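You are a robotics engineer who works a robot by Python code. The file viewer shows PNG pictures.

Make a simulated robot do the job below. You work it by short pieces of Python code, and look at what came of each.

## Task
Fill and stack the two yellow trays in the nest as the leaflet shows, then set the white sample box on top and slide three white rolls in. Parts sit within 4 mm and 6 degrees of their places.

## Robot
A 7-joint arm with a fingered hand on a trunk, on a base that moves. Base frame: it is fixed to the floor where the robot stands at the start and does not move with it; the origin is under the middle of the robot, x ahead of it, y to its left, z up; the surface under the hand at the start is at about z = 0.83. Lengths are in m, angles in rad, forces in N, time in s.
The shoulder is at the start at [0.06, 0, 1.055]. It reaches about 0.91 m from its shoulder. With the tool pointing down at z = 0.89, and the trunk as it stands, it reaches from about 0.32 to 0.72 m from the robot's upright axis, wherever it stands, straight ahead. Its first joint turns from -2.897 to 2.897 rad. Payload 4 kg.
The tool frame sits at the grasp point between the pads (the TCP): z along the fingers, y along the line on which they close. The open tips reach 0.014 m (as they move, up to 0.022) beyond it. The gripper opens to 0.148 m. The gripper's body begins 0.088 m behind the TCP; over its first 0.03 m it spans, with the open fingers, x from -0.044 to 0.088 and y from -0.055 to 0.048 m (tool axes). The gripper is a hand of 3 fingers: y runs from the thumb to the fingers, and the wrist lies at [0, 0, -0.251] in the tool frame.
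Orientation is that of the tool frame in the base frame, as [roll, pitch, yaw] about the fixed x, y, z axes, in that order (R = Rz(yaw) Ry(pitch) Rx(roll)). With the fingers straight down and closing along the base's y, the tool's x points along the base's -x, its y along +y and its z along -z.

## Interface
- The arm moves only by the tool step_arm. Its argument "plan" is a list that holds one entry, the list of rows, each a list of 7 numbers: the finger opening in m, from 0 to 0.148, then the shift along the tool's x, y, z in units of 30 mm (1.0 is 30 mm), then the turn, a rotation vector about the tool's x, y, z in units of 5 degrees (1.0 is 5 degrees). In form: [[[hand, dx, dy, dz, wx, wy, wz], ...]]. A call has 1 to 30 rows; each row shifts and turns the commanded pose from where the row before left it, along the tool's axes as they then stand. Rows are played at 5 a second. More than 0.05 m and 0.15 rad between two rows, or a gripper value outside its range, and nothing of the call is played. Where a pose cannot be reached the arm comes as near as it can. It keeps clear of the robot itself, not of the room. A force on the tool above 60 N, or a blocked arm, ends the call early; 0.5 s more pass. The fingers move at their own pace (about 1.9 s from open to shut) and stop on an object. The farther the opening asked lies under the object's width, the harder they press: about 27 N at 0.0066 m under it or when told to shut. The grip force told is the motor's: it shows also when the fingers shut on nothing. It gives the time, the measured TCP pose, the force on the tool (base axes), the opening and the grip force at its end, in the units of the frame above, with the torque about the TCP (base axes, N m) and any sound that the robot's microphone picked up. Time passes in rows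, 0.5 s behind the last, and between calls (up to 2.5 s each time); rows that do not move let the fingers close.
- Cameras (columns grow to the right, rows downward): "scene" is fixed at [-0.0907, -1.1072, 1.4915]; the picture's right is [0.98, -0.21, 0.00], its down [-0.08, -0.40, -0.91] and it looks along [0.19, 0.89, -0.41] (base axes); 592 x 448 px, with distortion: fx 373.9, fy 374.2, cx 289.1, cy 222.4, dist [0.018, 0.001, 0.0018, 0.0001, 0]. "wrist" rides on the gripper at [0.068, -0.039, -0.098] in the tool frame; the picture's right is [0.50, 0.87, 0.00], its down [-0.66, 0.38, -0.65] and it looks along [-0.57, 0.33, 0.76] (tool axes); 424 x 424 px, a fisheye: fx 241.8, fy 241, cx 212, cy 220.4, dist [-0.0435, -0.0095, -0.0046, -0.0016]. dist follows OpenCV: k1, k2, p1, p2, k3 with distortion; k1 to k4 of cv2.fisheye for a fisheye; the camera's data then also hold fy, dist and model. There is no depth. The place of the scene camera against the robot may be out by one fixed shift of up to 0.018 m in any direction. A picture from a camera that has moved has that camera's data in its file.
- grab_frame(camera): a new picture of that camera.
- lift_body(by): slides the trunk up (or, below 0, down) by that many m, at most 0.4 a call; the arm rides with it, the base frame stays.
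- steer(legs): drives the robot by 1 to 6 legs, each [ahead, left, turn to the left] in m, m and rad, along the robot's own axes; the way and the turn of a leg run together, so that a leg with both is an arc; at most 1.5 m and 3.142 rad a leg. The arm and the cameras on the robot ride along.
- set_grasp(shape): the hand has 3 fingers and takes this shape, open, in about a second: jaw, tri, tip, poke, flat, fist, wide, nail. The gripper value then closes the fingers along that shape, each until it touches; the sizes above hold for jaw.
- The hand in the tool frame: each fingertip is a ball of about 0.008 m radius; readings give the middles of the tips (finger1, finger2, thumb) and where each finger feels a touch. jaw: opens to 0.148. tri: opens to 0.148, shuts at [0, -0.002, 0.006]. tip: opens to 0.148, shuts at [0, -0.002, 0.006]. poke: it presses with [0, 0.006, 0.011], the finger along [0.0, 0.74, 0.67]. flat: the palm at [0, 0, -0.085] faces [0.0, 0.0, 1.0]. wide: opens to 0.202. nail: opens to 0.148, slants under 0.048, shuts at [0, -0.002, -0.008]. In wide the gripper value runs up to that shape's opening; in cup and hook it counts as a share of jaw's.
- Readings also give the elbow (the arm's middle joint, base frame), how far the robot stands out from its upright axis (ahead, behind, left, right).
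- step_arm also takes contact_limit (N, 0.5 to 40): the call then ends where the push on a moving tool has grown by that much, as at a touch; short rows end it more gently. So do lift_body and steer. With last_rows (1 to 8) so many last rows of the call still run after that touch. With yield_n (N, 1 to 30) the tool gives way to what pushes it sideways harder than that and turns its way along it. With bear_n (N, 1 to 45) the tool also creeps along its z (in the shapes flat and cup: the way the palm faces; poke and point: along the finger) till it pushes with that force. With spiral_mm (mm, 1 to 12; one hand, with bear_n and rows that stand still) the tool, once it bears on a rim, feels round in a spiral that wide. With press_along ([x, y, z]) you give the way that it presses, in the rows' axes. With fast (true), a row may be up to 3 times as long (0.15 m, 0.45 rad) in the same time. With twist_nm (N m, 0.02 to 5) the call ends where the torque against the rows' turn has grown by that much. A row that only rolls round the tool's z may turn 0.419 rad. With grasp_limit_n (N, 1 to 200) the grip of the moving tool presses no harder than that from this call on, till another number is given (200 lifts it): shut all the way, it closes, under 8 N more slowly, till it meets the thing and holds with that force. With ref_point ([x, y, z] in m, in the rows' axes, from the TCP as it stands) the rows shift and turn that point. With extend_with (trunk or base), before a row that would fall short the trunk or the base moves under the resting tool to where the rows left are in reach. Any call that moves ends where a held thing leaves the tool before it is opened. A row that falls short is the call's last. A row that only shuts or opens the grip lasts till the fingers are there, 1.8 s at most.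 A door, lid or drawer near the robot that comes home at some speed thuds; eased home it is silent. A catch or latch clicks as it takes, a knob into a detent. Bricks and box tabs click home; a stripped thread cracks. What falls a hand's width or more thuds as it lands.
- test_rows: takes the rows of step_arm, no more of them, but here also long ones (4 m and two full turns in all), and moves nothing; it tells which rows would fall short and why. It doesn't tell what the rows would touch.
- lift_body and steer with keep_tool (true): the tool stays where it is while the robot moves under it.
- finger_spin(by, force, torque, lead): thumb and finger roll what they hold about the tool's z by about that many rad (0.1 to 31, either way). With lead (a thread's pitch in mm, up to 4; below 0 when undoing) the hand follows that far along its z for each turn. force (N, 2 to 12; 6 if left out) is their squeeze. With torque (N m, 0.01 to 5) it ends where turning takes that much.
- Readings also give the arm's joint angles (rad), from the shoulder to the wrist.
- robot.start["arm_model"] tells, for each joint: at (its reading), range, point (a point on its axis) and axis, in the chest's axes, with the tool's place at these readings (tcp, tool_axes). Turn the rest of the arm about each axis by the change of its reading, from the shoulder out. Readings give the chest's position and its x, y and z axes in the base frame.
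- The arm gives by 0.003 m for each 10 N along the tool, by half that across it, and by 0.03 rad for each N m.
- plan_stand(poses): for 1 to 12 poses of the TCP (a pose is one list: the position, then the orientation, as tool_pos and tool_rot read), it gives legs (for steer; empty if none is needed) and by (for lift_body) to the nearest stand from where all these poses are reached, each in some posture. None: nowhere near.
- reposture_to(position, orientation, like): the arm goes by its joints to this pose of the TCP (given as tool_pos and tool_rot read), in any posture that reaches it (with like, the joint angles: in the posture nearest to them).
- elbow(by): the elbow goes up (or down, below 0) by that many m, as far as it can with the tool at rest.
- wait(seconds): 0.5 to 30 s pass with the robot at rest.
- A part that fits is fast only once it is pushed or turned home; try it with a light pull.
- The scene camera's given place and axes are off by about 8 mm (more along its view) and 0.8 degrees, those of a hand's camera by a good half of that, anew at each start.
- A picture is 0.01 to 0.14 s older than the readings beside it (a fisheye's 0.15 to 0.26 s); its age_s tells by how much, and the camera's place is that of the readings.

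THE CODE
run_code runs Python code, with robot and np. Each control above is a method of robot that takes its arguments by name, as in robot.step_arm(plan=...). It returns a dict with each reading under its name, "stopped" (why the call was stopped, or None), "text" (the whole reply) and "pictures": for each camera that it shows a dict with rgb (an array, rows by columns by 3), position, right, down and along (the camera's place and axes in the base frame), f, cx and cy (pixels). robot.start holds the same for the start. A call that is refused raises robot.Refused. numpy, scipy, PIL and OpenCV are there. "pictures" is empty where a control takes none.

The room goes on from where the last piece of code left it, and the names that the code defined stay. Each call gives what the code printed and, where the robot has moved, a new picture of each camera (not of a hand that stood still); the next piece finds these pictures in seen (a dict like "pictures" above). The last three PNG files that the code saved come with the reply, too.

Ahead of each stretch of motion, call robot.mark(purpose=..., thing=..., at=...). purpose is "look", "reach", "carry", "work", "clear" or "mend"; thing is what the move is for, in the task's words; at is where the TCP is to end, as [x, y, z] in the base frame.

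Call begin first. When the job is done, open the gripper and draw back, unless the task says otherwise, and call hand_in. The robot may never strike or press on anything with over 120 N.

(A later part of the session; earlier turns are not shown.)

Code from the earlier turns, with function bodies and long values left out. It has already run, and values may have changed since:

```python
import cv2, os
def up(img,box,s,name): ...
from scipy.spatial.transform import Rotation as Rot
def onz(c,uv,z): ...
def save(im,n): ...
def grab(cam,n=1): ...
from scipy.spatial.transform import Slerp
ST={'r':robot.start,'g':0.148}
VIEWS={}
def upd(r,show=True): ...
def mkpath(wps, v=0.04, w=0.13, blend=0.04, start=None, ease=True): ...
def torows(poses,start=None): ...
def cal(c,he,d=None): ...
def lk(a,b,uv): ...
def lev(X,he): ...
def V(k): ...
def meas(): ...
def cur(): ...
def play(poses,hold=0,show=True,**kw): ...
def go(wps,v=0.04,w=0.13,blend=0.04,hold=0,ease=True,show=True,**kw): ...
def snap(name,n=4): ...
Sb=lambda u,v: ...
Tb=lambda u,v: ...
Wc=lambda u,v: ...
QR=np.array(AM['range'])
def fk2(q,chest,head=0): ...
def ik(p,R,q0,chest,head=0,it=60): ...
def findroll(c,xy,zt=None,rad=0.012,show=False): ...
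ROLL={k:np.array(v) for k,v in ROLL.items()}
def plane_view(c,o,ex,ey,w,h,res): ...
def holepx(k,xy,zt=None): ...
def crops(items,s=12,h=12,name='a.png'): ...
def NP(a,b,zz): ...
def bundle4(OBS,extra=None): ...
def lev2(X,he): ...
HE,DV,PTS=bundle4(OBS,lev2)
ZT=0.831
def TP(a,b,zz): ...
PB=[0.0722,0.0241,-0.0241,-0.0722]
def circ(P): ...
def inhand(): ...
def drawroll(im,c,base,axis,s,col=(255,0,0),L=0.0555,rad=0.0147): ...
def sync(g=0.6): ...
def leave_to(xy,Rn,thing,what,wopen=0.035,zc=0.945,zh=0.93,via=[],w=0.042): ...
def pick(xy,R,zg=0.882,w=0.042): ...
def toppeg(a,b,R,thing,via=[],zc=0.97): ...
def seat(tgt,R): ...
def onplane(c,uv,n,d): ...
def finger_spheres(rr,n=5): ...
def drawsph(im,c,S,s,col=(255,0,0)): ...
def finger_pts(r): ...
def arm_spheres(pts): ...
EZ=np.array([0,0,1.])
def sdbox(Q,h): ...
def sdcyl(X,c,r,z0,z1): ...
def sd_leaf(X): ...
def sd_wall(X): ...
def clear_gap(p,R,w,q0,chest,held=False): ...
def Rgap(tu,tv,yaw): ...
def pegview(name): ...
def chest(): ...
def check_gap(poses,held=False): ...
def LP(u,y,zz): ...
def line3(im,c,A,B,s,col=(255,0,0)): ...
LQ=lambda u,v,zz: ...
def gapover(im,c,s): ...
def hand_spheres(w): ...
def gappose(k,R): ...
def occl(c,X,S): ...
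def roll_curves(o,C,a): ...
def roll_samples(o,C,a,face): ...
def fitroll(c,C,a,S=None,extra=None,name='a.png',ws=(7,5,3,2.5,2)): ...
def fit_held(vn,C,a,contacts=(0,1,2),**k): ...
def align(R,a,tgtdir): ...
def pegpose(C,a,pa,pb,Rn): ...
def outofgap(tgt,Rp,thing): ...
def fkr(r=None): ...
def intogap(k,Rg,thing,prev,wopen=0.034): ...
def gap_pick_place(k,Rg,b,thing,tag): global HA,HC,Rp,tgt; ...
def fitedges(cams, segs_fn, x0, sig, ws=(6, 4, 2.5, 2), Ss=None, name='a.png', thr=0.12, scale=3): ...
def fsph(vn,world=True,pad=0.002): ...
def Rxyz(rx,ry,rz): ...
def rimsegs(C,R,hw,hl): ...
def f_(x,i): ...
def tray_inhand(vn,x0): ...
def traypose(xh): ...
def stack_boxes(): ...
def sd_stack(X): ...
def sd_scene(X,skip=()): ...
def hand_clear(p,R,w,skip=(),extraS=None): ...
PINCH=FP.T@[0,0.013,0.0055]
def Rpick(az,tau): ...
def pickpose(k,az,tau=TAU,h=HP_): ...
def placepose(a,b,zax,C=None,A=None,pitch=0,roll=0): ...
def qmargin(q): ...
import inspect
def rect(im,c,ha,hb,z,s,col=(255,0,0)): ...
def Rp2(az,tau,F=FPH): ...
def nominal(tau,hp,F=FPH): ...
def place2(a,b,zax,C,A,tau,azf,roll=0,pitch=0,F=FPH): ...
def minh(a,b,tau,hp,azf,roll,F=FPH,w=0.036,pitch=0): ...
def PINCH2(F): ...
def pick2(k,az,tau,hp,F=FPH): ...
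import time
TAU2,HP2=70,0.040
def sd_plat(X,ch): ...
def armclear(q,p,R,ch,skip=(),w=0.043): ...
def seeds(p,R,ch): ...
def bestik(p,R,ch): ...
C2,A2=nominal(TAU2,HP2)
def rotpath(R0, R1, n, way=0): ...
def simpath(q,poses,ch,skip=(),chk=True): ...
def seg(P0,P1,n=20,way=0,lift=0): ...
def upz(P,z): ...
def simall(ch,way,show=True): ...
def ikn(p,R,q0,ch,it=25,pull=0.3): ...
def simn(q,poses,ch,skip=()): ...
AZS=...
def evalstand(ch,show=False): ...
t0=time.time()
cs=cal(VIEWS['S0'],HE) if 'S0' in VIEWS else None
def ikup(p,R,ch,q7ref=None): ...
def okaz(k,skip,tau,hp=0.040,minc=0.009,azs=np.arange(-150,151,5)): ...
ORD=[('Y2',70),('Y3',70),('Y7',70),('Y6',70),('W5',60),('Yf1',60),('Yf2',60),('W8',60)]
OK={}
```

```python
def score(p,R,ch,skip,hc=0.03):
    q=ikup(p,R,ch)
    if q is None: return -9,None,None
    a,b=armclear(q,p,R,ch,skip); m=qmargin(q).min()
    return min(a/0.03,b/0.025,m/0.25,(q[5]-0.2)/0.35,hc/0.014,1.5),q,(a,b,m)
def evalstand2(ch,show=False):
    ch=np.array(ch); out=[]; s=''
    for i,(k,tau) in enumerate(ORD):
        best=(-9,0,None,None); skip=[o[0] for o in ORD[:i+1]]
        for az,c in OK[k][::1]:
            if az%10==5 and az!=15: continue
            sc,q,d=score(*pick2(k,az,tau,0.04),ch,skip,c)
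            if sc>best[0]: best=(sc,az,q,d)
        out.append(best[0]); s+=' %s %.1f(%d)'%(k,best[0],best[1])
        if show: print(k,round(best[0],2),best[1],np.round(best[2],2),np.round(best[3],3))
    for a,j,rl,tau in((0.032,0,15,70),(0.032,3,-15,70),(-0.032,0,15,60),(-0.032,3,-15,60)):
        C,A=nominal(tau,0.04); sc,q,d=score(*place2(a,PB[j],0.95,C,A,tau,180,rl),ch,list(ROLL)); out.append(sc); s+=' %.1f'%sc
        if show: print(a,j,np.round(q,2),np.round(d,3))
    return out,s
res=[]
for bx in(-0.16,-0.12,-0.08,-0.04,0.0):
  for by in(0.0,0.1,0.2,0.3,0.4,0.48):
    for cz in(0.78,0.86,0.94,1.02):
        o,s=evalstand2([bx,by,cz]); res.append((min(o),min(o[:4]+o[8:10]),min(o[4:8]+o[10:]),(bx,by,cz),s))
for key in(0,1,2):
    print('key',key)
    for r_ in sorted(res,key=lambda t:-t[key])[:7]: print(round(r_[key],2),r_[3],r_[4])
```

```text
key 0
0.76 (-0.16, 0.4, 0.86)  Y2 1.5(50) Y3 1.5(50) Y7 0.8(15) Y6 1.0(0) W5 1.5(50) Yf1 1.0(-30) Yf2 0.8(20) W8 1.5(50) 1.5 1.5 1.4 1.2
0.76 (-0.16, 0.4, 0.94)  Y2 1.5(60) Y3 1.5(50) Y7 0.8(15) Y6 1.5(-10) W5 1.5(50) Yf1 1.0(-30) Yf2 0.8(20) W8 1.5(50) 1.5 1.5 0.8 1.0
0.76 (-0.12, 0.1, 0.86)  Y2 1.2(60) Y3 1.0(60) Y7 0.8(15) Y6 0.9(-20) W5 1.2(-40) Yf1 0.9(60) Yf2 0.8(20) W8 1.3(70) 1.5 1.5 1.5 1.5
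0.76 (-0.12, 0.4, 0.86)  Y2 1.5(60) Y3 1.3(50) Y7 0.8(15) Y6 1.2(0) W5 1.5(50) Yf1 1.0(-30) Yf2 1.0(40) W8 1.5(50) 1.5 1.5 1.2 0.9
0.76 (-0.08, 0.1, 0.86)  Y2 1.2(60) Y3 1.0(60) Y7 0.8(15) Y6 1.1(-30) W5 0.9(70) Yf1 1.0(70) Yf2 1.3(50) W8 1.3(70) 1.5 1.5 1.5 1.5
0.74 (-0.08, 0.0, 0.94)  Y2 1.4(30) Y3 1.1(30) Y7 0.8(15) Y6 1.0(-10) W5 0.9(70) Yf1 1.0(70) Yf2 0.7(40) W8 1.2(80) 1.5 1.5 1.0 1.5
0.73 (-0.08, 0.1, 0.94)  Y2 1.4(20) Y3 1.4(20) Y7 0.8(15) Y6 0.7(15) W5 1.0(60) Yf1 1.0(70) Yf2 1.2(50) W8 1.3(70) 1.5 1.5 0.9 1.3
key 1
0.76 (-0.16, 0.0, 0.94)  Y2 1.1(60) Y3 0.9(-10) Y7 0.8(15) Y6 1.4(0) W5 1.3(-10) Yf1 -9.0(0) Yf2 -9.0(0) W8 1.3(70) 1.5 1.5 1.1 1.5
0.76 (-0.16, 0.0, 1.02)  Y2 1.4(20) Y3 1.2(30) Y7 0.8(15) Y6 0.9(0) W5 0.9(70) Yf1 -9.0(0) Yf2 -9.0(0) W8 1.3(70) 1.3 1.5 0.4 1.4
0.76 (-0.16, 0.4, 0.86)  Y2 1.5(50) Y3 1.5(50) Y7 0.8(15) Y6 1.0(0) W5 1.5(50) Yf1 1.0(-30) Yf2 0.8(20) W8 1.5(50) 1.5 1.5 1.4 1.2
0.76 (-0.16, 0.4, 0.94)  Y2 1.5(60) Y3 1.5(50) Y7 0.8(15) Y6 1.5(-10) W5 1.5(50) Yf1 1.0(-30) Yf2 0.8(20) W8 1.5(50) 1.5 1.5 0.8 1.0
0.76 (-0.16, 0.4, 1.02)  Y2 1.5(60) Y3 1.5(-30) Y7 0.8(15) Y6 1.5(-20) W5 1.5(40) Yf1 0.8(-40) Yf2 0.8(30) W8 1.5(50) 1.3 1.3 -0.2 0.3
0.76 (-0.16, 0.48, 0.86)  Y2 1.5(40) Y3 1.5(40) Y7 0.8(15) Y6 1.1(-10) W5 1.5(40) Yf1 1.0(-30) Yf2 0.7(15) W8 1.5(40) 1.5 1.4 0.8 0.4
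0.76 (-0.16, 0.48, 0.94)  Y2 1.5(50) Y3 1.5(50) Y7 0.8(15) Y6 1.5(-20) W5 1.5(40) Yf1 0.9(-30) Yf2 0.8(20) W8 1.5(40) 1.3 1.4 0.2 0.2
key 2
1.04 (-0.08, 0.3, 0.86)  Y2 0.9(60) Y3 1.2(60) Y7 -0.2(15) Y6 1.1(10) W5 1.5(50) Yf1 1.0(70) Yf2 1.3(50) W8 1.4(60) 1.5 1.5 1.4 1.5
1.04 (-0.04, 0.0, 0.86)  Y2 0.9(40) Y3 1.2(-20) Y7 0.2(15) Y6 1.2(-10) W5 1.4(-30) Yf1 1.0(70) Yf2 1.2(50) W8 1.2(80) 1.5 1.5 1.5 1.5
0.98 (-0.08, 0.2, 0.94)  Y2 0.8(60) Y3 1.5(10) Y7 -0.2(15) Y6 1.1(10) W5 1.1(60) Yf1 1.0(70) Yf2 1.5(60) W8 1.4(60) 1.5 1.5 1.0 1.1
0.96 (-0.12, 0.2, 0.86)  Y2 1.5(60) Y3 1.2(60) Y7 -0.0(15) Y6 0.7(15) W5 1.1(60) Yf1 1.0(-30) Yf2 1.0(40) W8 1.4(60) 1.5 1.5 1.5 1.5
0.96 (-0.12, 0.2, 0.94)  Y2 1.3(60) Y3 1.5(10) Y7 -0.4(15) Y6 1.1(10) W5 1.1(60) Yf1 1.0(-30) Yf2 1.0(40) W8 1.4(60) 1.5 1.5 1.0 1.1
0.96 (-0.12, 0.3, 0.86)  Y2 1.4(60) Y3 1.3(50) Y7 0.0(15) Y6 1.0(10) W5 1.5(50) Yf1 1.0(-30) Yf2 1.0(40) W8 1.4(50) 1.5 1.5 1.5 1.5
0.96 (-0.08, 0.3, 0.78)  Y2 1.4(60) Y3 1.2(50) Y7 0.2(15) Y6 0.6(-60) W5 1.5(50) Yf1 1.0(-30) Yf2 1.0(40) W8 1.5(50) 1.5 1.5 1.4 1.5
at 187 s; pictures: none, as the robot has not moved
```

```python
evalstand2([-0.13,0.39,0.88],True)
for az in (8,10,12,14,16,18,20):
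  for tau in (64,67,70):
    p,R=pick2('Y7',az,tau,0.04); D=hand_clear(p,R,0.043,skip=['Y2','Y3','Y7']); print(az,tau,{k:int(v*1000) for k,v in D.items() if v<0.025},end=' | ')
  print()
ch=np.array([-0.13,0.39,0.88])
for k,azl,tau in(('Y2',(30,40,50),70),('Y3',(-10,10,30,40,50),70),('Y6',(-30,-20,-10,0,10),70),('Yf1',(-35,60,70),60),('Yf2',(20,30,40,50),60)):
    for az in azl:
        sc,q,d=score(*pick2(k,az,tau,0.04),ch,list(ROLL)); print(k,az,None if q is None else np.round(q,2),None if q is None else np.round(d,3))
```

```text
Y2 1.5 60 [ 0.29  0.29  0.    2.14  1.5   1.16 -1.33] [0.212 0.048 0.424]
Y3 1.32 50 [ 0.08  0.23  0.    2.24  1.84  0.92 -1.4 ] [0.196 0.079 0.329]
Y7 0.76 15 [ 0.12  0.29  0.    2.15  2.47  0.6  -1.65] [0.212 0.051 0.395]
Y6 1.27 0 [-0.47  0.27  0.    2.18 -2.35  0.64 -2.6 ] [0.206 0.198 0.39 ]
W5 1.5 50 [ 0.2   0.34  0.    1.91  1.41  0.88 -1.01] [0.231 0.039 0.658]
Yf1 0.98 -30 [-0.19  0.78  0.    1.17 -1.19  0.66  2.56] [0.202 0.091 0.438]
Yf2 0.91 40 [ 0.17  1.24  0.    0.28  0.89  1.01 -0.07] [0.194 0.023 0.246]
W8 1.5 50 [ 0.15  0.48  0.    1.69  1.36  0.85 -0.89] [0.22  0.038 0.875]
0.032 0 [ 0.4   0.28  0.    1.46  0.38  1.18 -2.5 ] [0.21  0.201 0.498]
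0.032 3 [ 0.45  0.3   0.    1.42 -0.11  1.   -2.5 ] [0.216 0.201 0.507]
-0.032 0 [ 0.49 -0.01  0.    1.87  0.54  0.94 -2.71] [0.12  0.21  0.295]
-0.032 3 [ 0.57  0.04  0.    1.82  0.08  0.71 -2.73] [0.132 0.21  0.275]
8 64 {'stack': 22, 'W5': 3} | 8 67 {'stack': 22, 'W5': 3} | 8 70 {'stack': 22, 'W5': 3} | 
10 64 {'stack': 20, 'W5': 5} | 10 67 {'stack': 20, 'W5': 5} | 10 70 {'stack': 20, 'W5': 5} | 
12 64 {'stack': 19, 'W5': 7} | 12 67 {'stack': 19, 'W5': 7} | 12 70 {'stack': 18, 'W5': 7} | 
14 64 {'stack': 18, 'W5': 9} | 14 67 {'stack': 17, 'W5': 9} | 14 70 {'stack': 14, 'W5': 9} | 
16 64 {'stack': 17, 'W5': 11} | 16 67 {'stack': 13, 'W5': 11} | 16 70 {'stack': 10, 'W5': 11} | 
18 64 {'stack': 15, 'W5': 13} | 18 67 {'stack': 10, 'W5': 13} | 18 70 {'stack': 7, 'W5': 13} | 
20 64 {'stack': 12, 'W5': 15} | 20 67 {'stack': 7, 'W5': 15} | 20 70 {'stack': 3, 'W5': 15} | 
Y2 30 [ 0.08  0.05  0.    2.48  2.26  0.76 -1.6 ] [0.143 0.147 0.083]
Y2 40 [ 0.19  0.12  0.    2.39  1.94  0.89 -1.47] [0.164 0.115 0.173]
Y2 50 [ 0.26  0.2   0.    2.28  1.7   1.03 -1.39] [0.188 0.083 0.289]
Y3 -10 [-0.64  0.19  0.    2.3  -1.99  0.84 -2.73] [0.174 0.284 0.269]
Y3 10 [-0.41  0.09  0.    2.43 -2.76  0.63 -2.32] [0.152 0.222 0.098]
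Y3 30 [-0.12  0.11  0.    2.41  2.51  0.67 -1.71] [0.16  0.154 0.156]
Y3 40 [-0.    0.16  0.    2.34  2.12  0.78 -1.52] [0.176 0.118 0.226]
Y3 50 [ 0.08  0.23  0.    2.24  1.84  0.92 -1.4 ] [0.196 0.079 0.329]
Y6 -30 [-0.67  0.48  0.    1.83 -1.55  1.07 -3.  ] [0.22  0.103 0.004]
Y6 -20 [-0.63  0.4   0.    1.97 -1.74  0.91 -2.91] [0.227 0.127 0.087]
Y6 -10 [-0.56  0.32  0.    2.09 -2.    0.77 -2.79] [0.218 0.18  0.21 ]
Y6 0 [-0.47  0.27  0.    2.18 -2.35  0.64 -2.6 ] [0.206 0.198 0.39 ]
Y6 10 [-0.36  0.24  0.    2.22 -2.81  0.56 -2.32] [0.198 0.18  0.056]
Yf1 -35 [-0.22  0.82  0.    1.08 -1.16  0.77  2.57] [0.2   0.142 0.434]
Yf1 60 None None
Yf1 70 None None
Yf2 20 [ 0.07  0.89  0.    0.96  0.93  0.46 -0.05] [0.198 0.059 0.921]
Yf2 30 [ 0.12  0.98  0.    0.78  0.97  0.69 -0.16] [0.195 0.047 0.743]
Yf2 40 [ 0.17  1.24  0.    0.28  0.89  1.01 -0.07] [0.194 0.023 0.246]
Yf2 50 None None
at 187 s; pictures: none, as the robot has not moved
```

```python
ch=np.array([-0.13,0.39,0.88]); p,R=meas(); d=ch[:2]-chest()[:2]
print(np.round(ikup(p+np.r_[d,0],R,ch),2), p+np.r_[d,0])
ORD=[('Y2',70),('Y3',70),('Y7',68),('Y6',70),('W5',60),('Wb',60),('Yf1',60),('Yf2',60)]
for i,(k,tau) in list(enumerate(ORD))[4:]:
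    OK[k]=okaz(k,[o[0] for o in ORD[:i+1]],tau,azs=np.arange(-40,91,5)); print(k,[(a,int(c*1000)) for a,c in OK[k]])
for c_ in ([-0.13,0.39,0.88],[-0.11,0.39,0.88],[-0.11,0.42,0.88],[-0.12,0.40,0.86]): print(c_); evalstand2(c_,True)
```

```text
[-0.7   0.34  0.    1.07 -0.    1.74  0.75] [0.2814 0.6847 1.0218]
W5 [(-40, 16), (-35, 18), (-30, 21), (-25, 23), (-20, 26), (-15, 24), (-10, 24), (-5, 23), (0, 22), (5, 22), (10, 22), (15, 22), (20, 22), (25, 22), (30, 23), (35, 24), (40, 24), (45, 25), (50, 23), (55, 19), (60, 15), (65, 13), (70, 12), (75, 11), (80, 9)]
Wb [(-10, 9), (10, 9), (15, 11), (20, 13), (25, 16), (30, 18), (35, 16), (40, 15), (45, 13), (50, 13), (55, 11), (60, 9)]
Yf1 [(-40, 13), (-35, 14), (-30, 15), (-25, 17), (-20, 19), (-15, 22), (-10, 26), (-5, 27), (0, 27), (5, 26), (10, 25), (15, 25), (20, 24), (25, 23), (30, 23), (35, 24), (40, 25), (45, 25), (50, 26), (55, 27), (60, 27), (65, 26), (70, 24), (75, 21), (80, 19), (85, 17), (90, 14)]
Yf2 [(5, 10), (10, 14), (15, 19), (20, 24), (25, 26), (30, 27), (35, 27), (40, 27), (45, 27), (50, 27), (55, 27), (60, 27), (65, 27), (70, 27), (75, 27), (80, 27), (85, 24), (90, 19)]
[-0.13, 0.39, 0.88]
Y2 1.5 60 [ 0.29  0.29  0.    2.14  1.5   1.16 -1.33] [0.212 0.048 0.424]
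Y3 1.32 50 [ 0.08  0.23  0.    2.24  1.84  0.92 -1.4 ] [0.196 0.079 0.329]
Y7 0.76 15 [ 0.12  0.28  0.    2.13  2.41  0.54 -1.59] [0.216 0.052 0.44 ]
Y6 1.27 0 [-0.47  0.27  0.    2.18 -2.35  0.64 -2.6 ] [0.206 0.198 0.39 ]
W5 1.5 50 [ 0.2   0.34  0.    1.91  1.41  0.88 -1.01] [0.231 0.039 0.658]
Wb 1.1 40 [ 0.19  0.66  0.    1.37  1.28  0.77 -0.67] [0.208 0.036 1.194]
Yf1 1.38 50 [ 0.26  1.04  0.    0.66  1.05  1.12 -0.42] [0.194 0.035 0.627]
Yf2 1.39 30 [ 0.12  0.98  0.    0.78  0.97  0.69 -0.16] [0.195 0.047 0.743]
0.032 0 [ 0.4   0.28  0.    1.46  0.38  1.18 -2.5 ] [0.21  0.201 0.498]
0.032 3 [ 0.45  0.3   0.    1.42 -0.11  1.   -2.5 ] [0.216 0.201 0.507]
-0.032 0 [ 0.49 -0.01  0.    1.87  0.54  0.94 -2.71] [0.12  0.21  0.295]
-0.032 3 [ 0.57  0.04  0.    1.82  0.08  0.71 -2.73] [0.132 0.21  0.275]
[-0.11, 0.39, 0.88]
Y2 1.43 60 [ 0.31  0.25  0.    2.21  1.5   1.17 -1.36] [0.201 0.048 0.357]
Y3 1.15 60 [ 0.14  0.27  0.    2.18  1.63  1.06 -1.35] [0.206 0.04  0.386]
Y7 0.76 15 [ 0.13  0.23  0.    2.2   2.43  0.56 -1.61] [0.202 0.052 0.37 ]
Y6 1.31 0 [-0.5   0.23  0.    2.24 -2.33  0.67 -2.6 ] [0.192 0.198 0.328]
W5 1.5 50 [ 0.2   0.29  0.    1.98  1.42  0.88 -1.04] [0.221 0.039 0.583]
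Wb 1.1 40 [ 0.19  0.61  0.    1.47  1.32  0.77 -0.74] [0.212 0.036 1.093]
Yf1 1.5 50 [ 0.27  0.94  0.    0.87  1.1   1.08 -0.52] [0.197 0.039 0.838]
Yf2 1.5 40 [ 0.17  1.02  0.    0.71  1.02  0.89 -0.29] [0.195 0.045 0.674]
0.032 0 [ 0.42  0.22  0.    1.53  0.39  1.17 -2.53] [0.192 0.201 0.472]
0.032 3 [ 0.47  0.25  0.    1.5  -0.1   0.98 -2.52] [0.199 0.201 0.486]
-0.032 0 [ 0.52 -0.06  0.    1.93  0.55  0.95 -2.74] [0.105 0.21  0.265]
-0.032 3 [ 0.6  -0.01  0.    1.88  0.11  0.7  -2.77] [0.117 0.21  0.229]
[-0.11, 0.42, 0.88]
Y2 1.5 60 [ 0.39  0.27  0.    2.17  1.44  1.22 -1.35] [0.207 0.048 0.393]
Y3 1.15 60 [ 0.23  0.28  0.    2.16  1.56  1.12 -1.34] [0.209 0.04  0.406]
Y7 0.76 15 [ 0.21  0.24  0.    2.18  2.3   0.6  -1.54] [0.205 0.052 0.387]
Y6 1.13 0 [-0.42  0.2   0.    2.28 -2.46  0.65 -2.52] [0.185 0.198 0.283]
W5 1.5 40 [ 0.23  0.23  0.    2.07  1.54  0.76 -1.06] [0.2   0.056 0.492]
Wb 1.19 30 [ 0.2   0.55  0.    1.58  1.42  0.62 -0.76] [0.216 0.039 0.99 ]
Yf1 1.47 50 [ 0.31  0.98  0.    0.79  1.08  1.14 -0.51] [0.196 0.037 0.754]
Yf2 1.5 40 [ 0.22  1.06  0.    0.63  1.01  0.95 -0.28] [0.194 0.044 0.596]
0.032 0 [ 0.48  0.26  0.    1.48  0.4   1.2  -2.58] [0.203 0.201 0.417]
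0.032 3 [ 0.53  0.29  0.    1.44 -0.07  0.99 -2.59] [0.21  0.201 0.415]
-0.032 0 [ 0.59 -0.01  0.    1.88  0.56  1.   -2.81] [0.117 0.21  0.194]
-0.032 3 [ 0.67  0.04  0.    1.82  0.16  0.72 -2.87] [0.131 0.21  0.132]
[-0.12, 0.4, 0.86]
Y2 1.5 60 [ 0.33  0.23  0.    2.14  1.46  1.19 -1.28] [0.2   0.048 0.421]
Y3 1.28 50 [ 0.11  0.16  0.    2.25  1.77  0.93 -1.32] [0.18  0.079 0.319]
Y7 0.76 15 [ 0.15  0.22  0.    2.14  2.3   0.52 -1.49] [0.198 0.052 0.43 ]
Y6 1.16 0 [-0.46  0.19  0.    2.2  -2.32  0.6  -2.65] [0.183 0.198 0.35 ]
W5 1.5 50 [ 0.22  0.29  0.    1.91  1.35  0.91 -0.95] [0.22  0.039 0.654]
Wb 1.12 30 [ 0.16  0.54  0.    1.52  1.35  0.59 -0.64] [0.216 0.039 1.046]
Yf1 1.35 50 [ 0.28  1.    0.    0.69  1.05  1.15 -0.41] [0.195 0.034 0.66 ]
Yf2 1.45 30 [ 0.14  0.93  0.    0.82  0.97  0.71 -0.16] [0.197 0.047 0.785]
0.032 0 [ 0.43  0.26  0.    1.42  0.38  1.24 -2.51] [0.204 0.201 0.491]
0.032 3 [ 0.48  0.29  0.    1.38 -0.09  1.05 -2.54] [0.211 0.201 0.466]
-0.032 0 [ 0.53 -0.03  0.    1.83  0.53  1.02 -2.71] [0.114 0.21  0.294]
-0.032 3 [ 0.61  0.02  0.    1.78  0.1   0.77 -2.77] [0.127 0.21  0.229]
at 187 s; pictures: none, as the robot has not moved
```

```python
ch=np.array([-0.125,0.385,0.88])
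robot.mark(purpose='reach',thing='yellow roll',at=[float(ROLL['Y2'][0]),float(ROLL['Y2'][1]),0.88])
upd(robot.set_grasp(shape='jaw')); ST['g']=0.148
d=ch[:2]-np.array(ST['r']['robot x, y, heading'][:2])
upd(robot.steer(legs=[[float(d[0]),float(d[1]),0.0]])); print(ST['r']['robot x, y, heading'],chest())
upd(robot.lift_body(by=float(ch[2]-chest()[2]),keep_tool=True)); ST['cmd']=meas()
print(ST['r']['joint angles'],chest(),ST['r']['chest axes'])
```

```text
t 188.3 pos [0.4505, 0.1939, 1.0217] rot [-3.138, 0.006, 1.516] F [0.3, 0.5, 0.0] w 0.1478 gf 0.0 stop None
t 192.6 pos [0.2783, 0.6766, 1.0208] rot [-3.14, 0.006, 1.52] F [1.0, -0.3, 0.3] w 0.1479 gf 0.1 stop None
[-0.1316, 0.3808, 0.009] [-0.1312  0.3779  1.1508]
t 197.1 pos [0.2773, 0.674, 1.0213] rot [-3.139, 0.004, 1.522] F [0.9, 0.1, 1.0] w 0.1479 gf 0.1 stop None
[-0.604, 0.34, 0.143, 1.079, -0.051, 1.731, 0.787] [-0.1308  0.3776  0.8803] [[1.0, 0.0061, 0.0], [-0.0061, 1.0, -0.0001], [0.0, 0.0001, 1.0]]
at 197 s; pictures: scene, wrist
```

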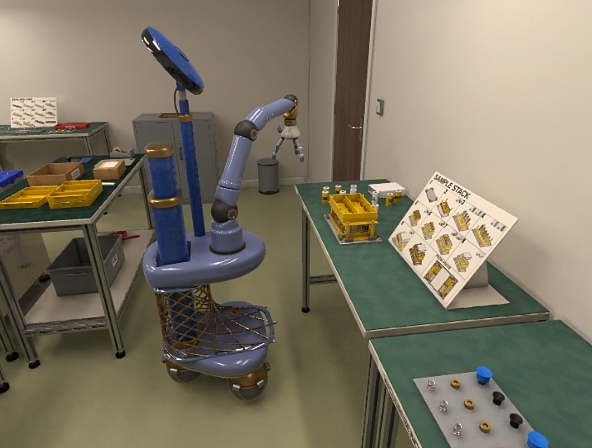

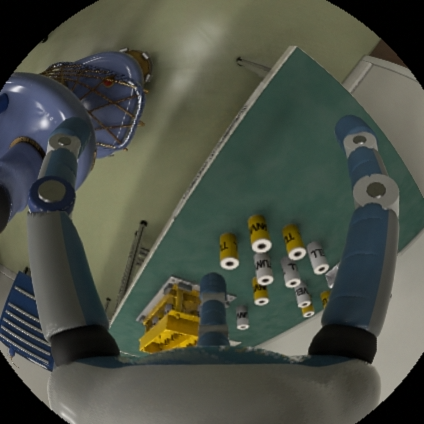

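```python
c=snap('R0')
for k,xy in ROLL.items():
    f=findroll(c,xy); print(k,np.round(xy,4),np.round((f[0]-xy)*1000,1),f[1:])
def CH(): return chest()
def qnow(): return np.array(ST['r']['joint angles'],float)
def sstep(u,a,b):
    t=np.clip((u-a)/(b-a),0,1); return t*t*(3-2*t)
def transit(P0,P1,h0,h1,q0=None,q1=None,ra=0.05,rb=0.95,n=160,d0=None,d1=None):
    ch=CH()
    if q0 is None:
        q0=ikup(*P0,ch)
    if q1 is None: q1=ikup(*P1,ch)
    Ra=fk2(q0,ch)[1]; Rb=fk2(q1,ch)[1]
    ea=Rot.from_matrix(P0[1]@Ra.T).as_rotvec(); eb=Rot.from_matrix(P1[1]@Rb.T).as_rotvec()
    B=[P0[0],P0[0]+(EZ if d0 is None else d0)*h0,P1[0]+(EZ if d1 is None else d1)*h1,P1[0]]; out=[]
    for u in np.linspace(0,1,n+1):
        s=0.5*sstep(u,ra,rb)+0.5*np.clip((u-ra)/(rb-ra),0,1)
        p=(1-u)**3*B[0]+3*u*(1-u)**2*B[1]+3*u*u*(1-u)*B[2]+u**3*B[3]
        R=Rot.from_rotvec(ea*(1-s)+eb*s).as_matrix()@fk2(q0*(1-s)+q1*s,ch)[1]
        out.append((p,R))
    return out
def resample(D,g,v=0.04,w=0.14,ease=True):
    P=np.array([d[0] for d in D]); Q=Rot.from_matrix(np.array([d[1] for d in D]))
    ds=np.maximum(np.linalg.norm(np.diff(P,axis=0),axis=1)/v,(Q[:-1].inv()*Q[1:]).magnitude()/w)+1e-9
    S=np.r_[0,np.cumsum(ds)]; T=S[-1]; N=int(np.ceil(T+1.4)); wt=np.ones(N); wt[0]=.55; wt[-1]=.3; wt[-2]=min(wt[-2],.75)
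    s=np.minimum(np.cumsum(wt)/wt.sum()*T,T); sl=Slerp(S,Q)
    gs=g if callable(g) else (lambda u:g)
    return [(np.array([np.interp(a,S,P[:,k]) for k in range(3)]),sl(a).as_matrix(),float(gs(a/T))) for a in s]
def rollS(C,A):
    # spheres standing in for the held roll (tool frame)
    b1=np.cross(A,[0.3,0.5,0.81]);b1/=np.linalg.norm(b1);b2=np.cross(A,b1); t=np.linspace(0,2*np.pi,12,endpoint=False)[:,None]
    return np.vstack([np.c_[C+A*h+0.0127*(np.cos(t)*b1+np.sin(t)*b2),np.full(12,0.002)] for h in(-0.0255,-0.013,0,0.013,0.0255)])
def check(poses,skip=(),held=None,show=True):
    ch=CH(); rows=[]
    for p,R,g in poses:
        D=hand_clear(p,R,max(g,0.03),skip); k=min(D,key=D.get); hr=('',9)
        if held is not None:
            S=rollS(*held); Dr={k_:float((d-S[:,3]).min()) for k_,d in sd_scene(p+S[:,:3]@R.T,skip).items()}; kk=min(Dr,key=Dr.get); hr=(kk,Dr[kk])
        q=ikup(p,R,ch); a,b=armclear(q,p,R,ch,skip) if q is not None else (-1,-1)
        rows.append((k,D[k],hr[0],hr[1],a,b,q))
    if show:
        print('rows',len(poses)); print(' hand',' '.join('%s:%d'%(r[0][:3],r[1]*1000) for r in rows))
        if held is not None: print(' roll',' '.join('%s:%d'%(r[2][:3],r[3]*1000) for r in rows))
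        Q=np.array([r[6] for r in rows if r[6] is not None]); print(' arm',round(min(r[4] for r in rows),3),round(min(r[5] for r in rows),3),'qmin',np.round(Q.min(0),2),'qmax',np.round(Q.max(0),2),'none',sum(r[6] is None for r in rows))
    return rows
def trows(poses):
    r=robot.test_rows(plan=[torows(poses[:30])]); print('test:',r['text'][:600])
Pk=pick2('Y2',50,70,0.040); Ph=(Pk[0]+[0,0,0.045],Pk[1])
poses=resample(transit(cur(),Ph,0.0,0.08),0.043); check(poses); trows(poses)
```

```text
Y2 [0.4022 0.4873] [-1.6  2.6] (128.8, 12.4, 48)
Y3 [0.4236 0.5429] [-1.2  3. ] (132.4, 12.5, 48)
W5 [0.4824 0.4732] [-0.7  2.4] (117.1, 12.5, 48)
Y6 [0.4875 0.5535] [-1.   2.9] (121.7, 12.4, 48)
Y7 [0.5245 0.4062] [-1.9  3. ] (99.0, 12.2, 48)
W8 [0.5385 0.4858] [-0.7  3. ] (109.2, 12.4, 48)
W9 [0.5616 0.5404] [-1.2  3.6] (112.5, 12.6, 48)
Wa [0.5617 0.2812] [-2.2  2.4] (57.8, 12.7, 40)
Wb [0.6275 0.4285] [-1.4  3.8] (81.7, 12.8, 41)
Yf1 [0.682  0.3925] [-2.5  2.6] (70.8, 12.8, 35)
Yf2 [0.7367 0.42  ] [-6.9 -9.7] (12.1, 9.6, 28)
rows 16
 hand tab:173 tab:168 Y3:158 Y3:145 Y3:131 Y3:118 Y3:106 Y3:94 Y3:85 Y3:77 Y2:71 Y2:62 Y2:53 Y2:42 Y2:30 Y2:20
 arm 0.15 0.102 qmin [-0.66  0.07  0.    1.08  0.05  0.98 -1.22] qmax [0.23 0.34 0.   2.23 1.63 1.74 0.68] none 0
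test: every row is in reach
fingertips at the last pose, as now bent (base frame): [[0.424, 0.513, 1.005], [0.452, 0.435, 0.889], [0.343, 0.527, 0.889]]
at 197 s; pictures: scene, wrist
```

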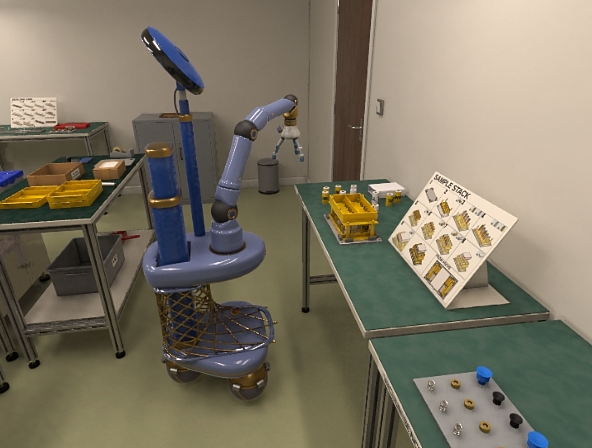

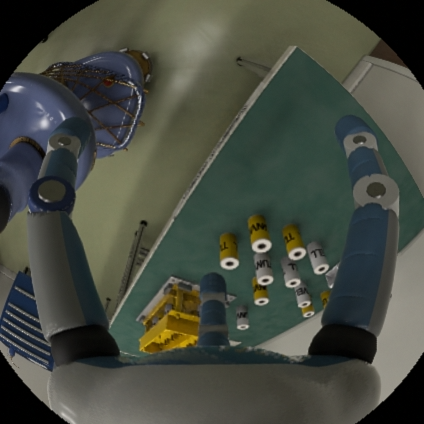

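```python
for k in ROLL: ROLL[k]=np.array(ROLL[k])+[-0.001,0.002]
Pk=pick2('Y2',50,70,0.040); Ph=(Pk[0]+[0,0,0.045],Pk[1])
robot.mark(purpose='reach',thing='yellow roll',at=[float(x) for x in Pk[0]])
poses=resample(transit(cur(),Ph,0.0,0.08),0.043)
r=play(poses,hold=3); print(qnow(),ikup(*meas(),CH()).round(2))
c=snap('Y2a'); print(r['fingertips'])
for k,xy in ROLL.items():
    f=findroll(c,xy); print(k,np.round((f[0]-xy)*1000,1),f[1:])
im=cv2.resize(c['rgb'],None,fx=2.4,fy=2.4,interpolation=cv2.INTER_CUBIC)
for k,xy in ROLL.items(): drawroll(im,c,np.r_[xy,ZT],EZ,2.4)
save(im,'a.png')
```

```text
t 201.0 pos [0.4021, 0.4896, 0.9287] rot [2.203, -0.947, 1.909] F [0.3, 0.2, 0.2] w 0.0429 gf 0.1 stop None
   | mean force: [0.1, -0.02, -0.18]
   | joints allow a turn about the tool's z of: [4.189, -1.745]
   err mm [ 1.4  0.9 -1.4] deg [-0.23  0.02  0.16]
[ 0.293  0.099  0.079  2.232  1.63   0.976 -1.22 ] [ 0.21  0.1   0.    2.23  1.64  0.98 -1.22]
[[0.0257, 0.0136, 0.0057], [-0.0258, 0.0136, 0.0059], [0.0002, -0.0299, 0.0059]]
Y2 [3.  1.8] (110.7, 13.0, 48)
Y3 [3.  2.1] (127.1, 13.2, 48)
W5 [3.4 1.5] (72.7, 14.1, 30)
Y6 [2.9 1.3] (123.1, 12.7, 48)
Y7 [3.1 2.3] (122.1, 12.9, 48)
W8 [3.6 1.7] (113.5, 12.7, 48)
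W9 [-12.8  -6.7] (20.7, 8.3, 24)
Wa [ 9.7 -6.2] (0.6, 4.0, 27)
Wb [2.4 2.5] (99.3, 12.4, 48)
Yf1 [1.5 1.2] (65.7, 13.5, 45)
Yf2 [2.6 1.2] (51.8, 12.5, 37)
at 201 s; pictures: scene, wrist, a.png
```

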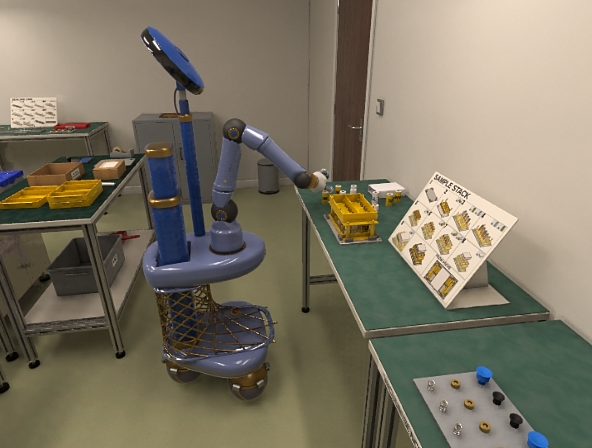

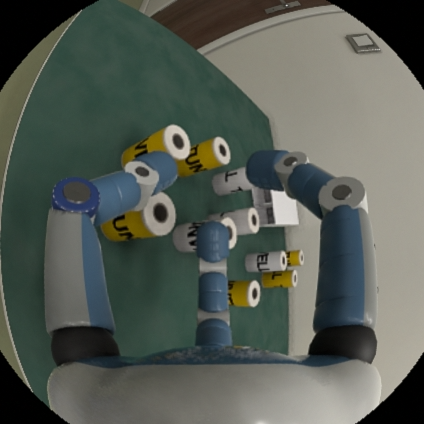

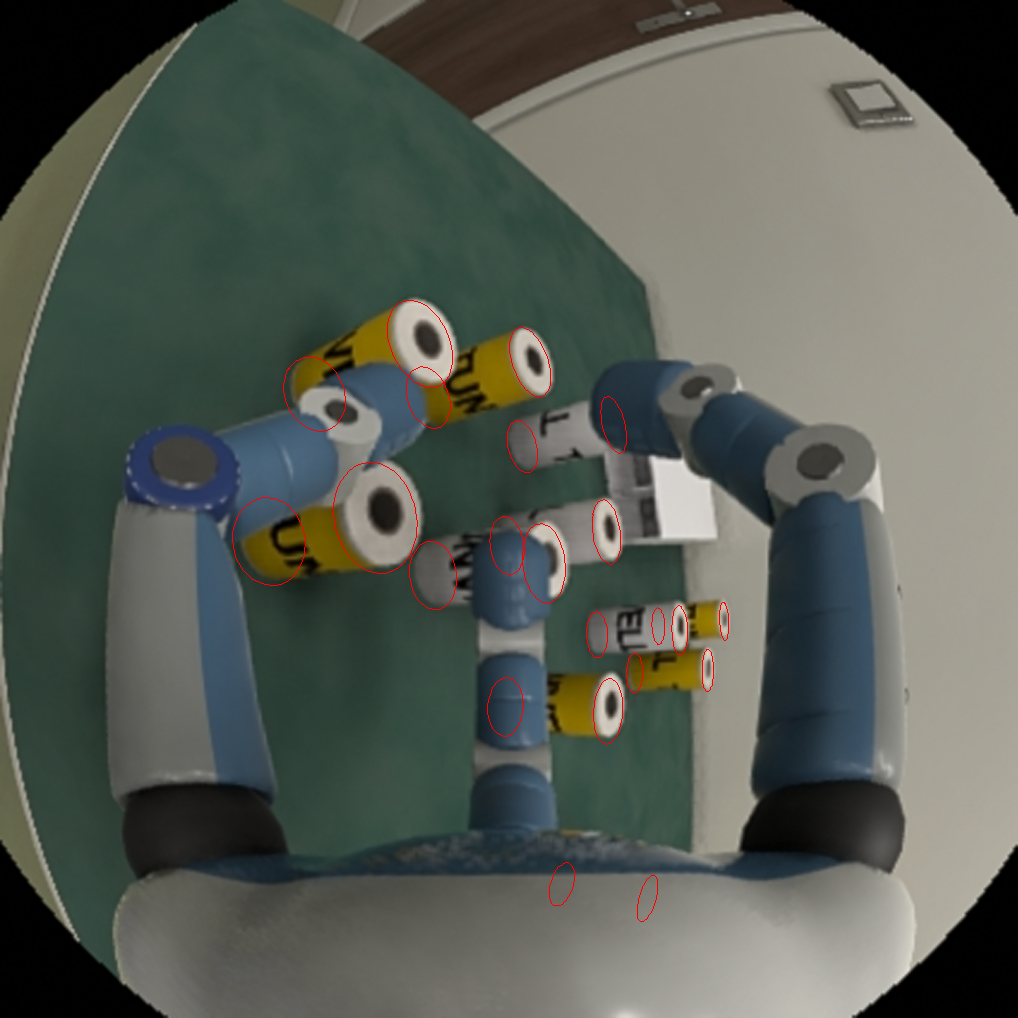

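```python
xy=findroll(V('Y2a'),ROLL['Y2'])[0]
sync(1.0); R=Pk[1]
pg=np.r_[xy,ZT+0.040]-R@PINCH
ps=mkpath([(np.r_[pg[:2],pg[2]+0.028],R,None),(pg,R,None)],v=0.014,blend=0.01)
r=play(ps+[(pg,R,0.043)],hold=0,contact_limit=4)
c=snap('Y2b'); up(c['rgb'],(60,90,360,330),3,'a.png')
C,A=nominal(70,0.04); Cf,Af=fit_held('Y2b',C,A,contacts=(),name='b.png'); print('nom',C*1000,A,'fit',Cf*1000,Af)
```

```text
t 203.2 pos [0.403, 0.4898, 0.8865] rot [2.194, -0.953, 1.909] F [0.0, -0.9, -0.5] w 0.0429 gf 0.1 stop None
   | joints allow a turn about the tool's z of: [4.363, -1.571]
   err mm [-0.7 -0.8  1.4] deg [ 0.19 -0.14 -0.26]
fit n 96 inl 87 med 0.25
nom [-21.4304 -12.3732   9.7753] [ 0.8138  0.4698 -0.342 ] fit [-24.2528 -12.6014  10.8147] [ 0.8218  0.4472 -0.353 ]
at 203 s; pictures: scene, wrist, a.png, b.png
```

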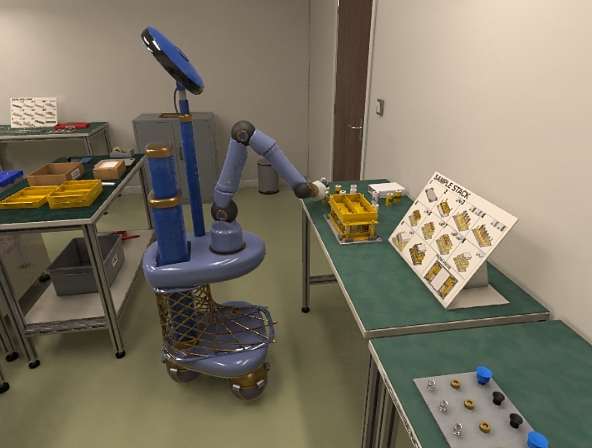

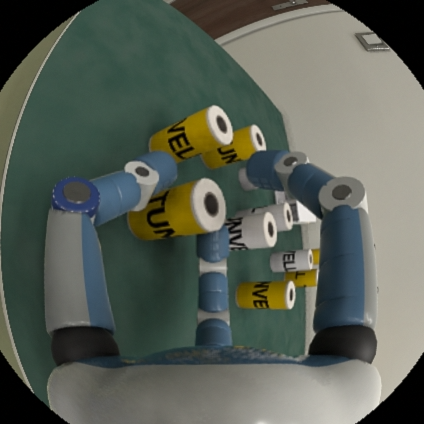

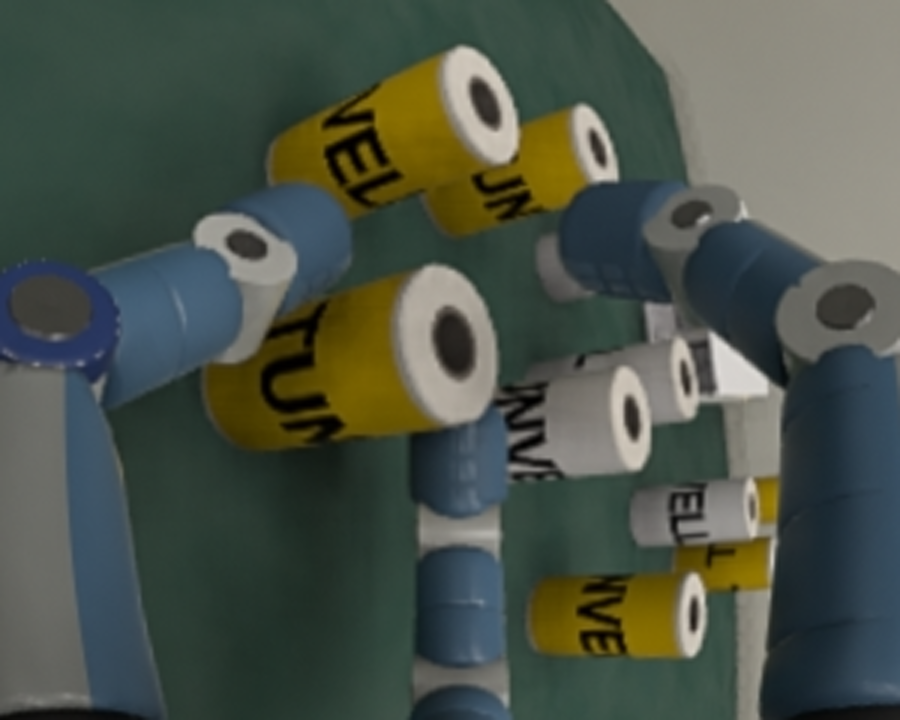

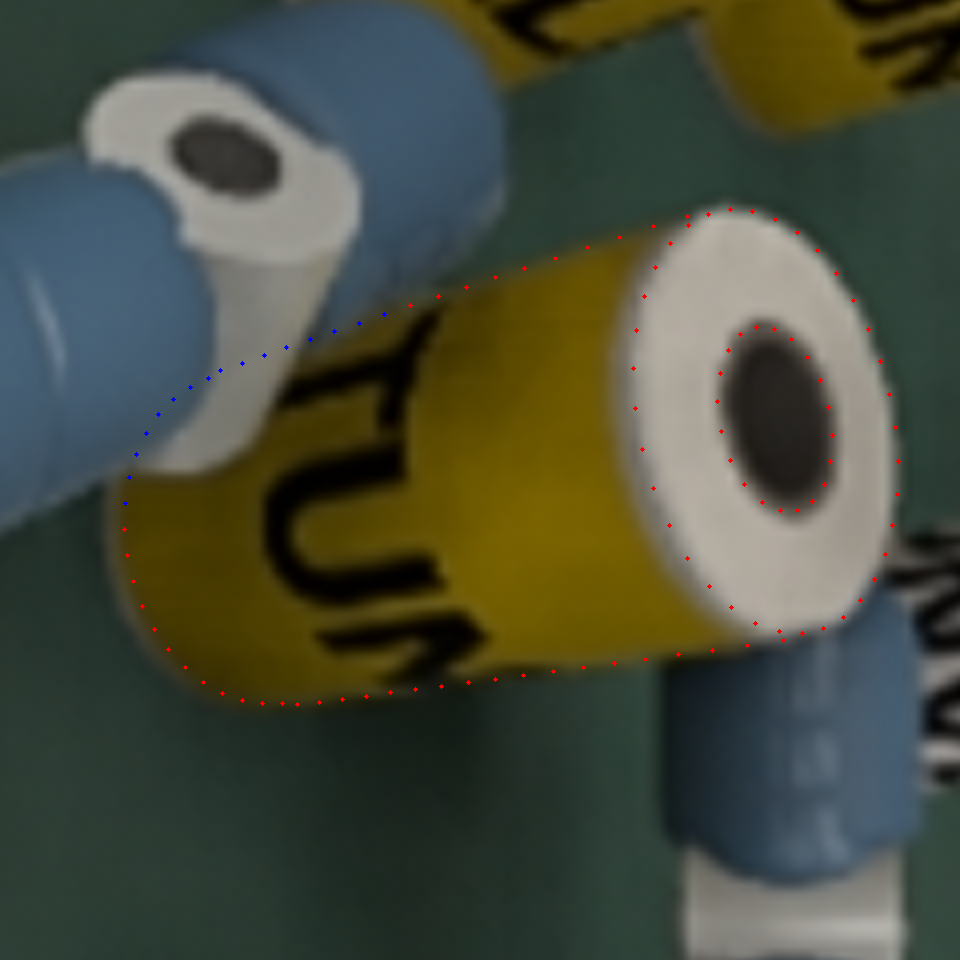

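```python
p,R=cur(); p2=p-[0,0,0.0015]
r=play([(p2,R,0.043),(p2,R,0.026)],hold=2,grasp_limit_n=14)
print(r['fingertips'])
c=snap('Y2c'); up(c['rgb'],(60,90,360,330),3,'a.png')
Cf,Af=fit_held('Y2c',C,A,contacts=(),name='b.png'); print('nom',C*1000,A,'fit',Cf*1000,Af)
tp=np.array(r['fingertips']); d=tp-Cf; print('dist',np.linalg.norm(d-np.outer(d@Af,Af),axis=1),'along',d@Af)
```

```text
t 204.9 pos [0.4023, 0.4908, 0.8835] rot [2.196, -0.951, 1.909] F [0.0, 0.1, -0.9] w 0.0248 gf 0.1 stop stopped in row 4: the held thing left the tool; the commanded pose is now the measured one
   | mean force: [-0.02, -0.67, -0.59]
   | joints allow a turn about the tool's z of: [4.363, -1.571]
   | stopped in row 4: the held thing left the tool; the commanded pose is now the measured one
   err mm [-1.4  0.2 -0.1] deg [ 0.06 -0.12 -0.17]
[[0.0176, 0.01, 0.0048], [-0.017, 0.0087, 0.0046], [-0.0004, -0.0199, 0.0063]]
fit n 25 inl 15 med 0.69
nom [-21.4304 -12.3732   9.7753] [ 0.8138  0.4698 -0.342 ] fit [-14.621  -15.6869   5.3097] [ 0.8084  0.4919 -0.3234]
dist [0.0138 0.0222 0.0118] along [0.0388 0.0103 0.0091]
at 205 s; pictures: scene, wrist, a.png, b.png
```

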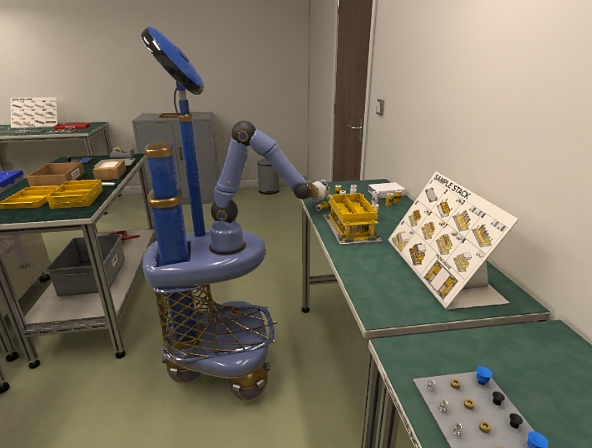

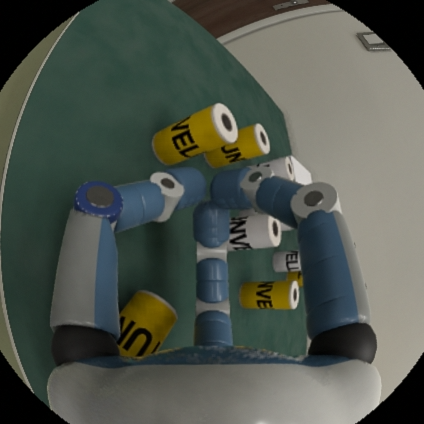

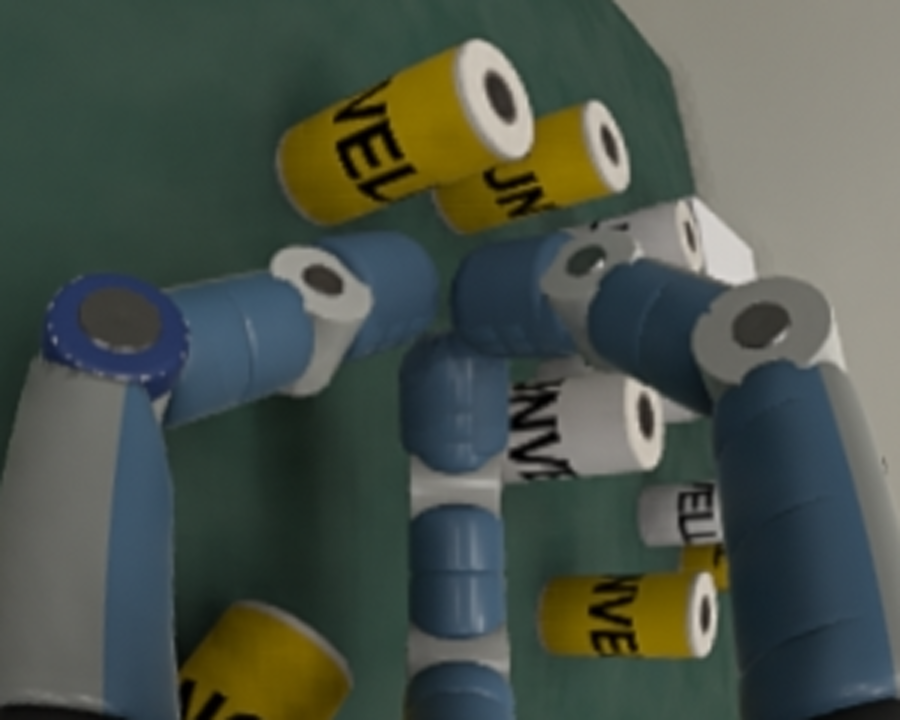

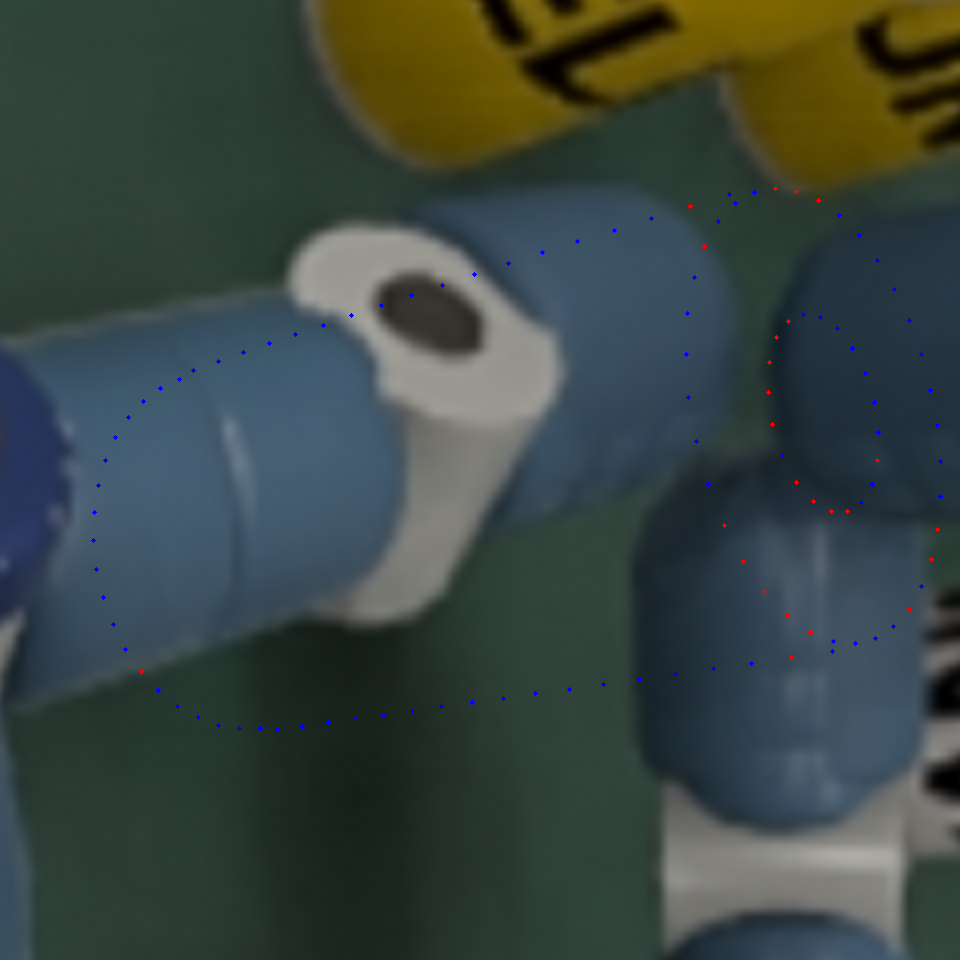

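```python
ST['g']=0.026; ST['cmd']=meas()
c=snap('Y2d'); up(c['rgb'],(0,0,424,424),2.2,'a.png')
s=grab('scene',6); up(s['rgb'],(285,165,405,245),8,'b.png')
```

```text
at 205 s; pictures: a.png, b.png
```

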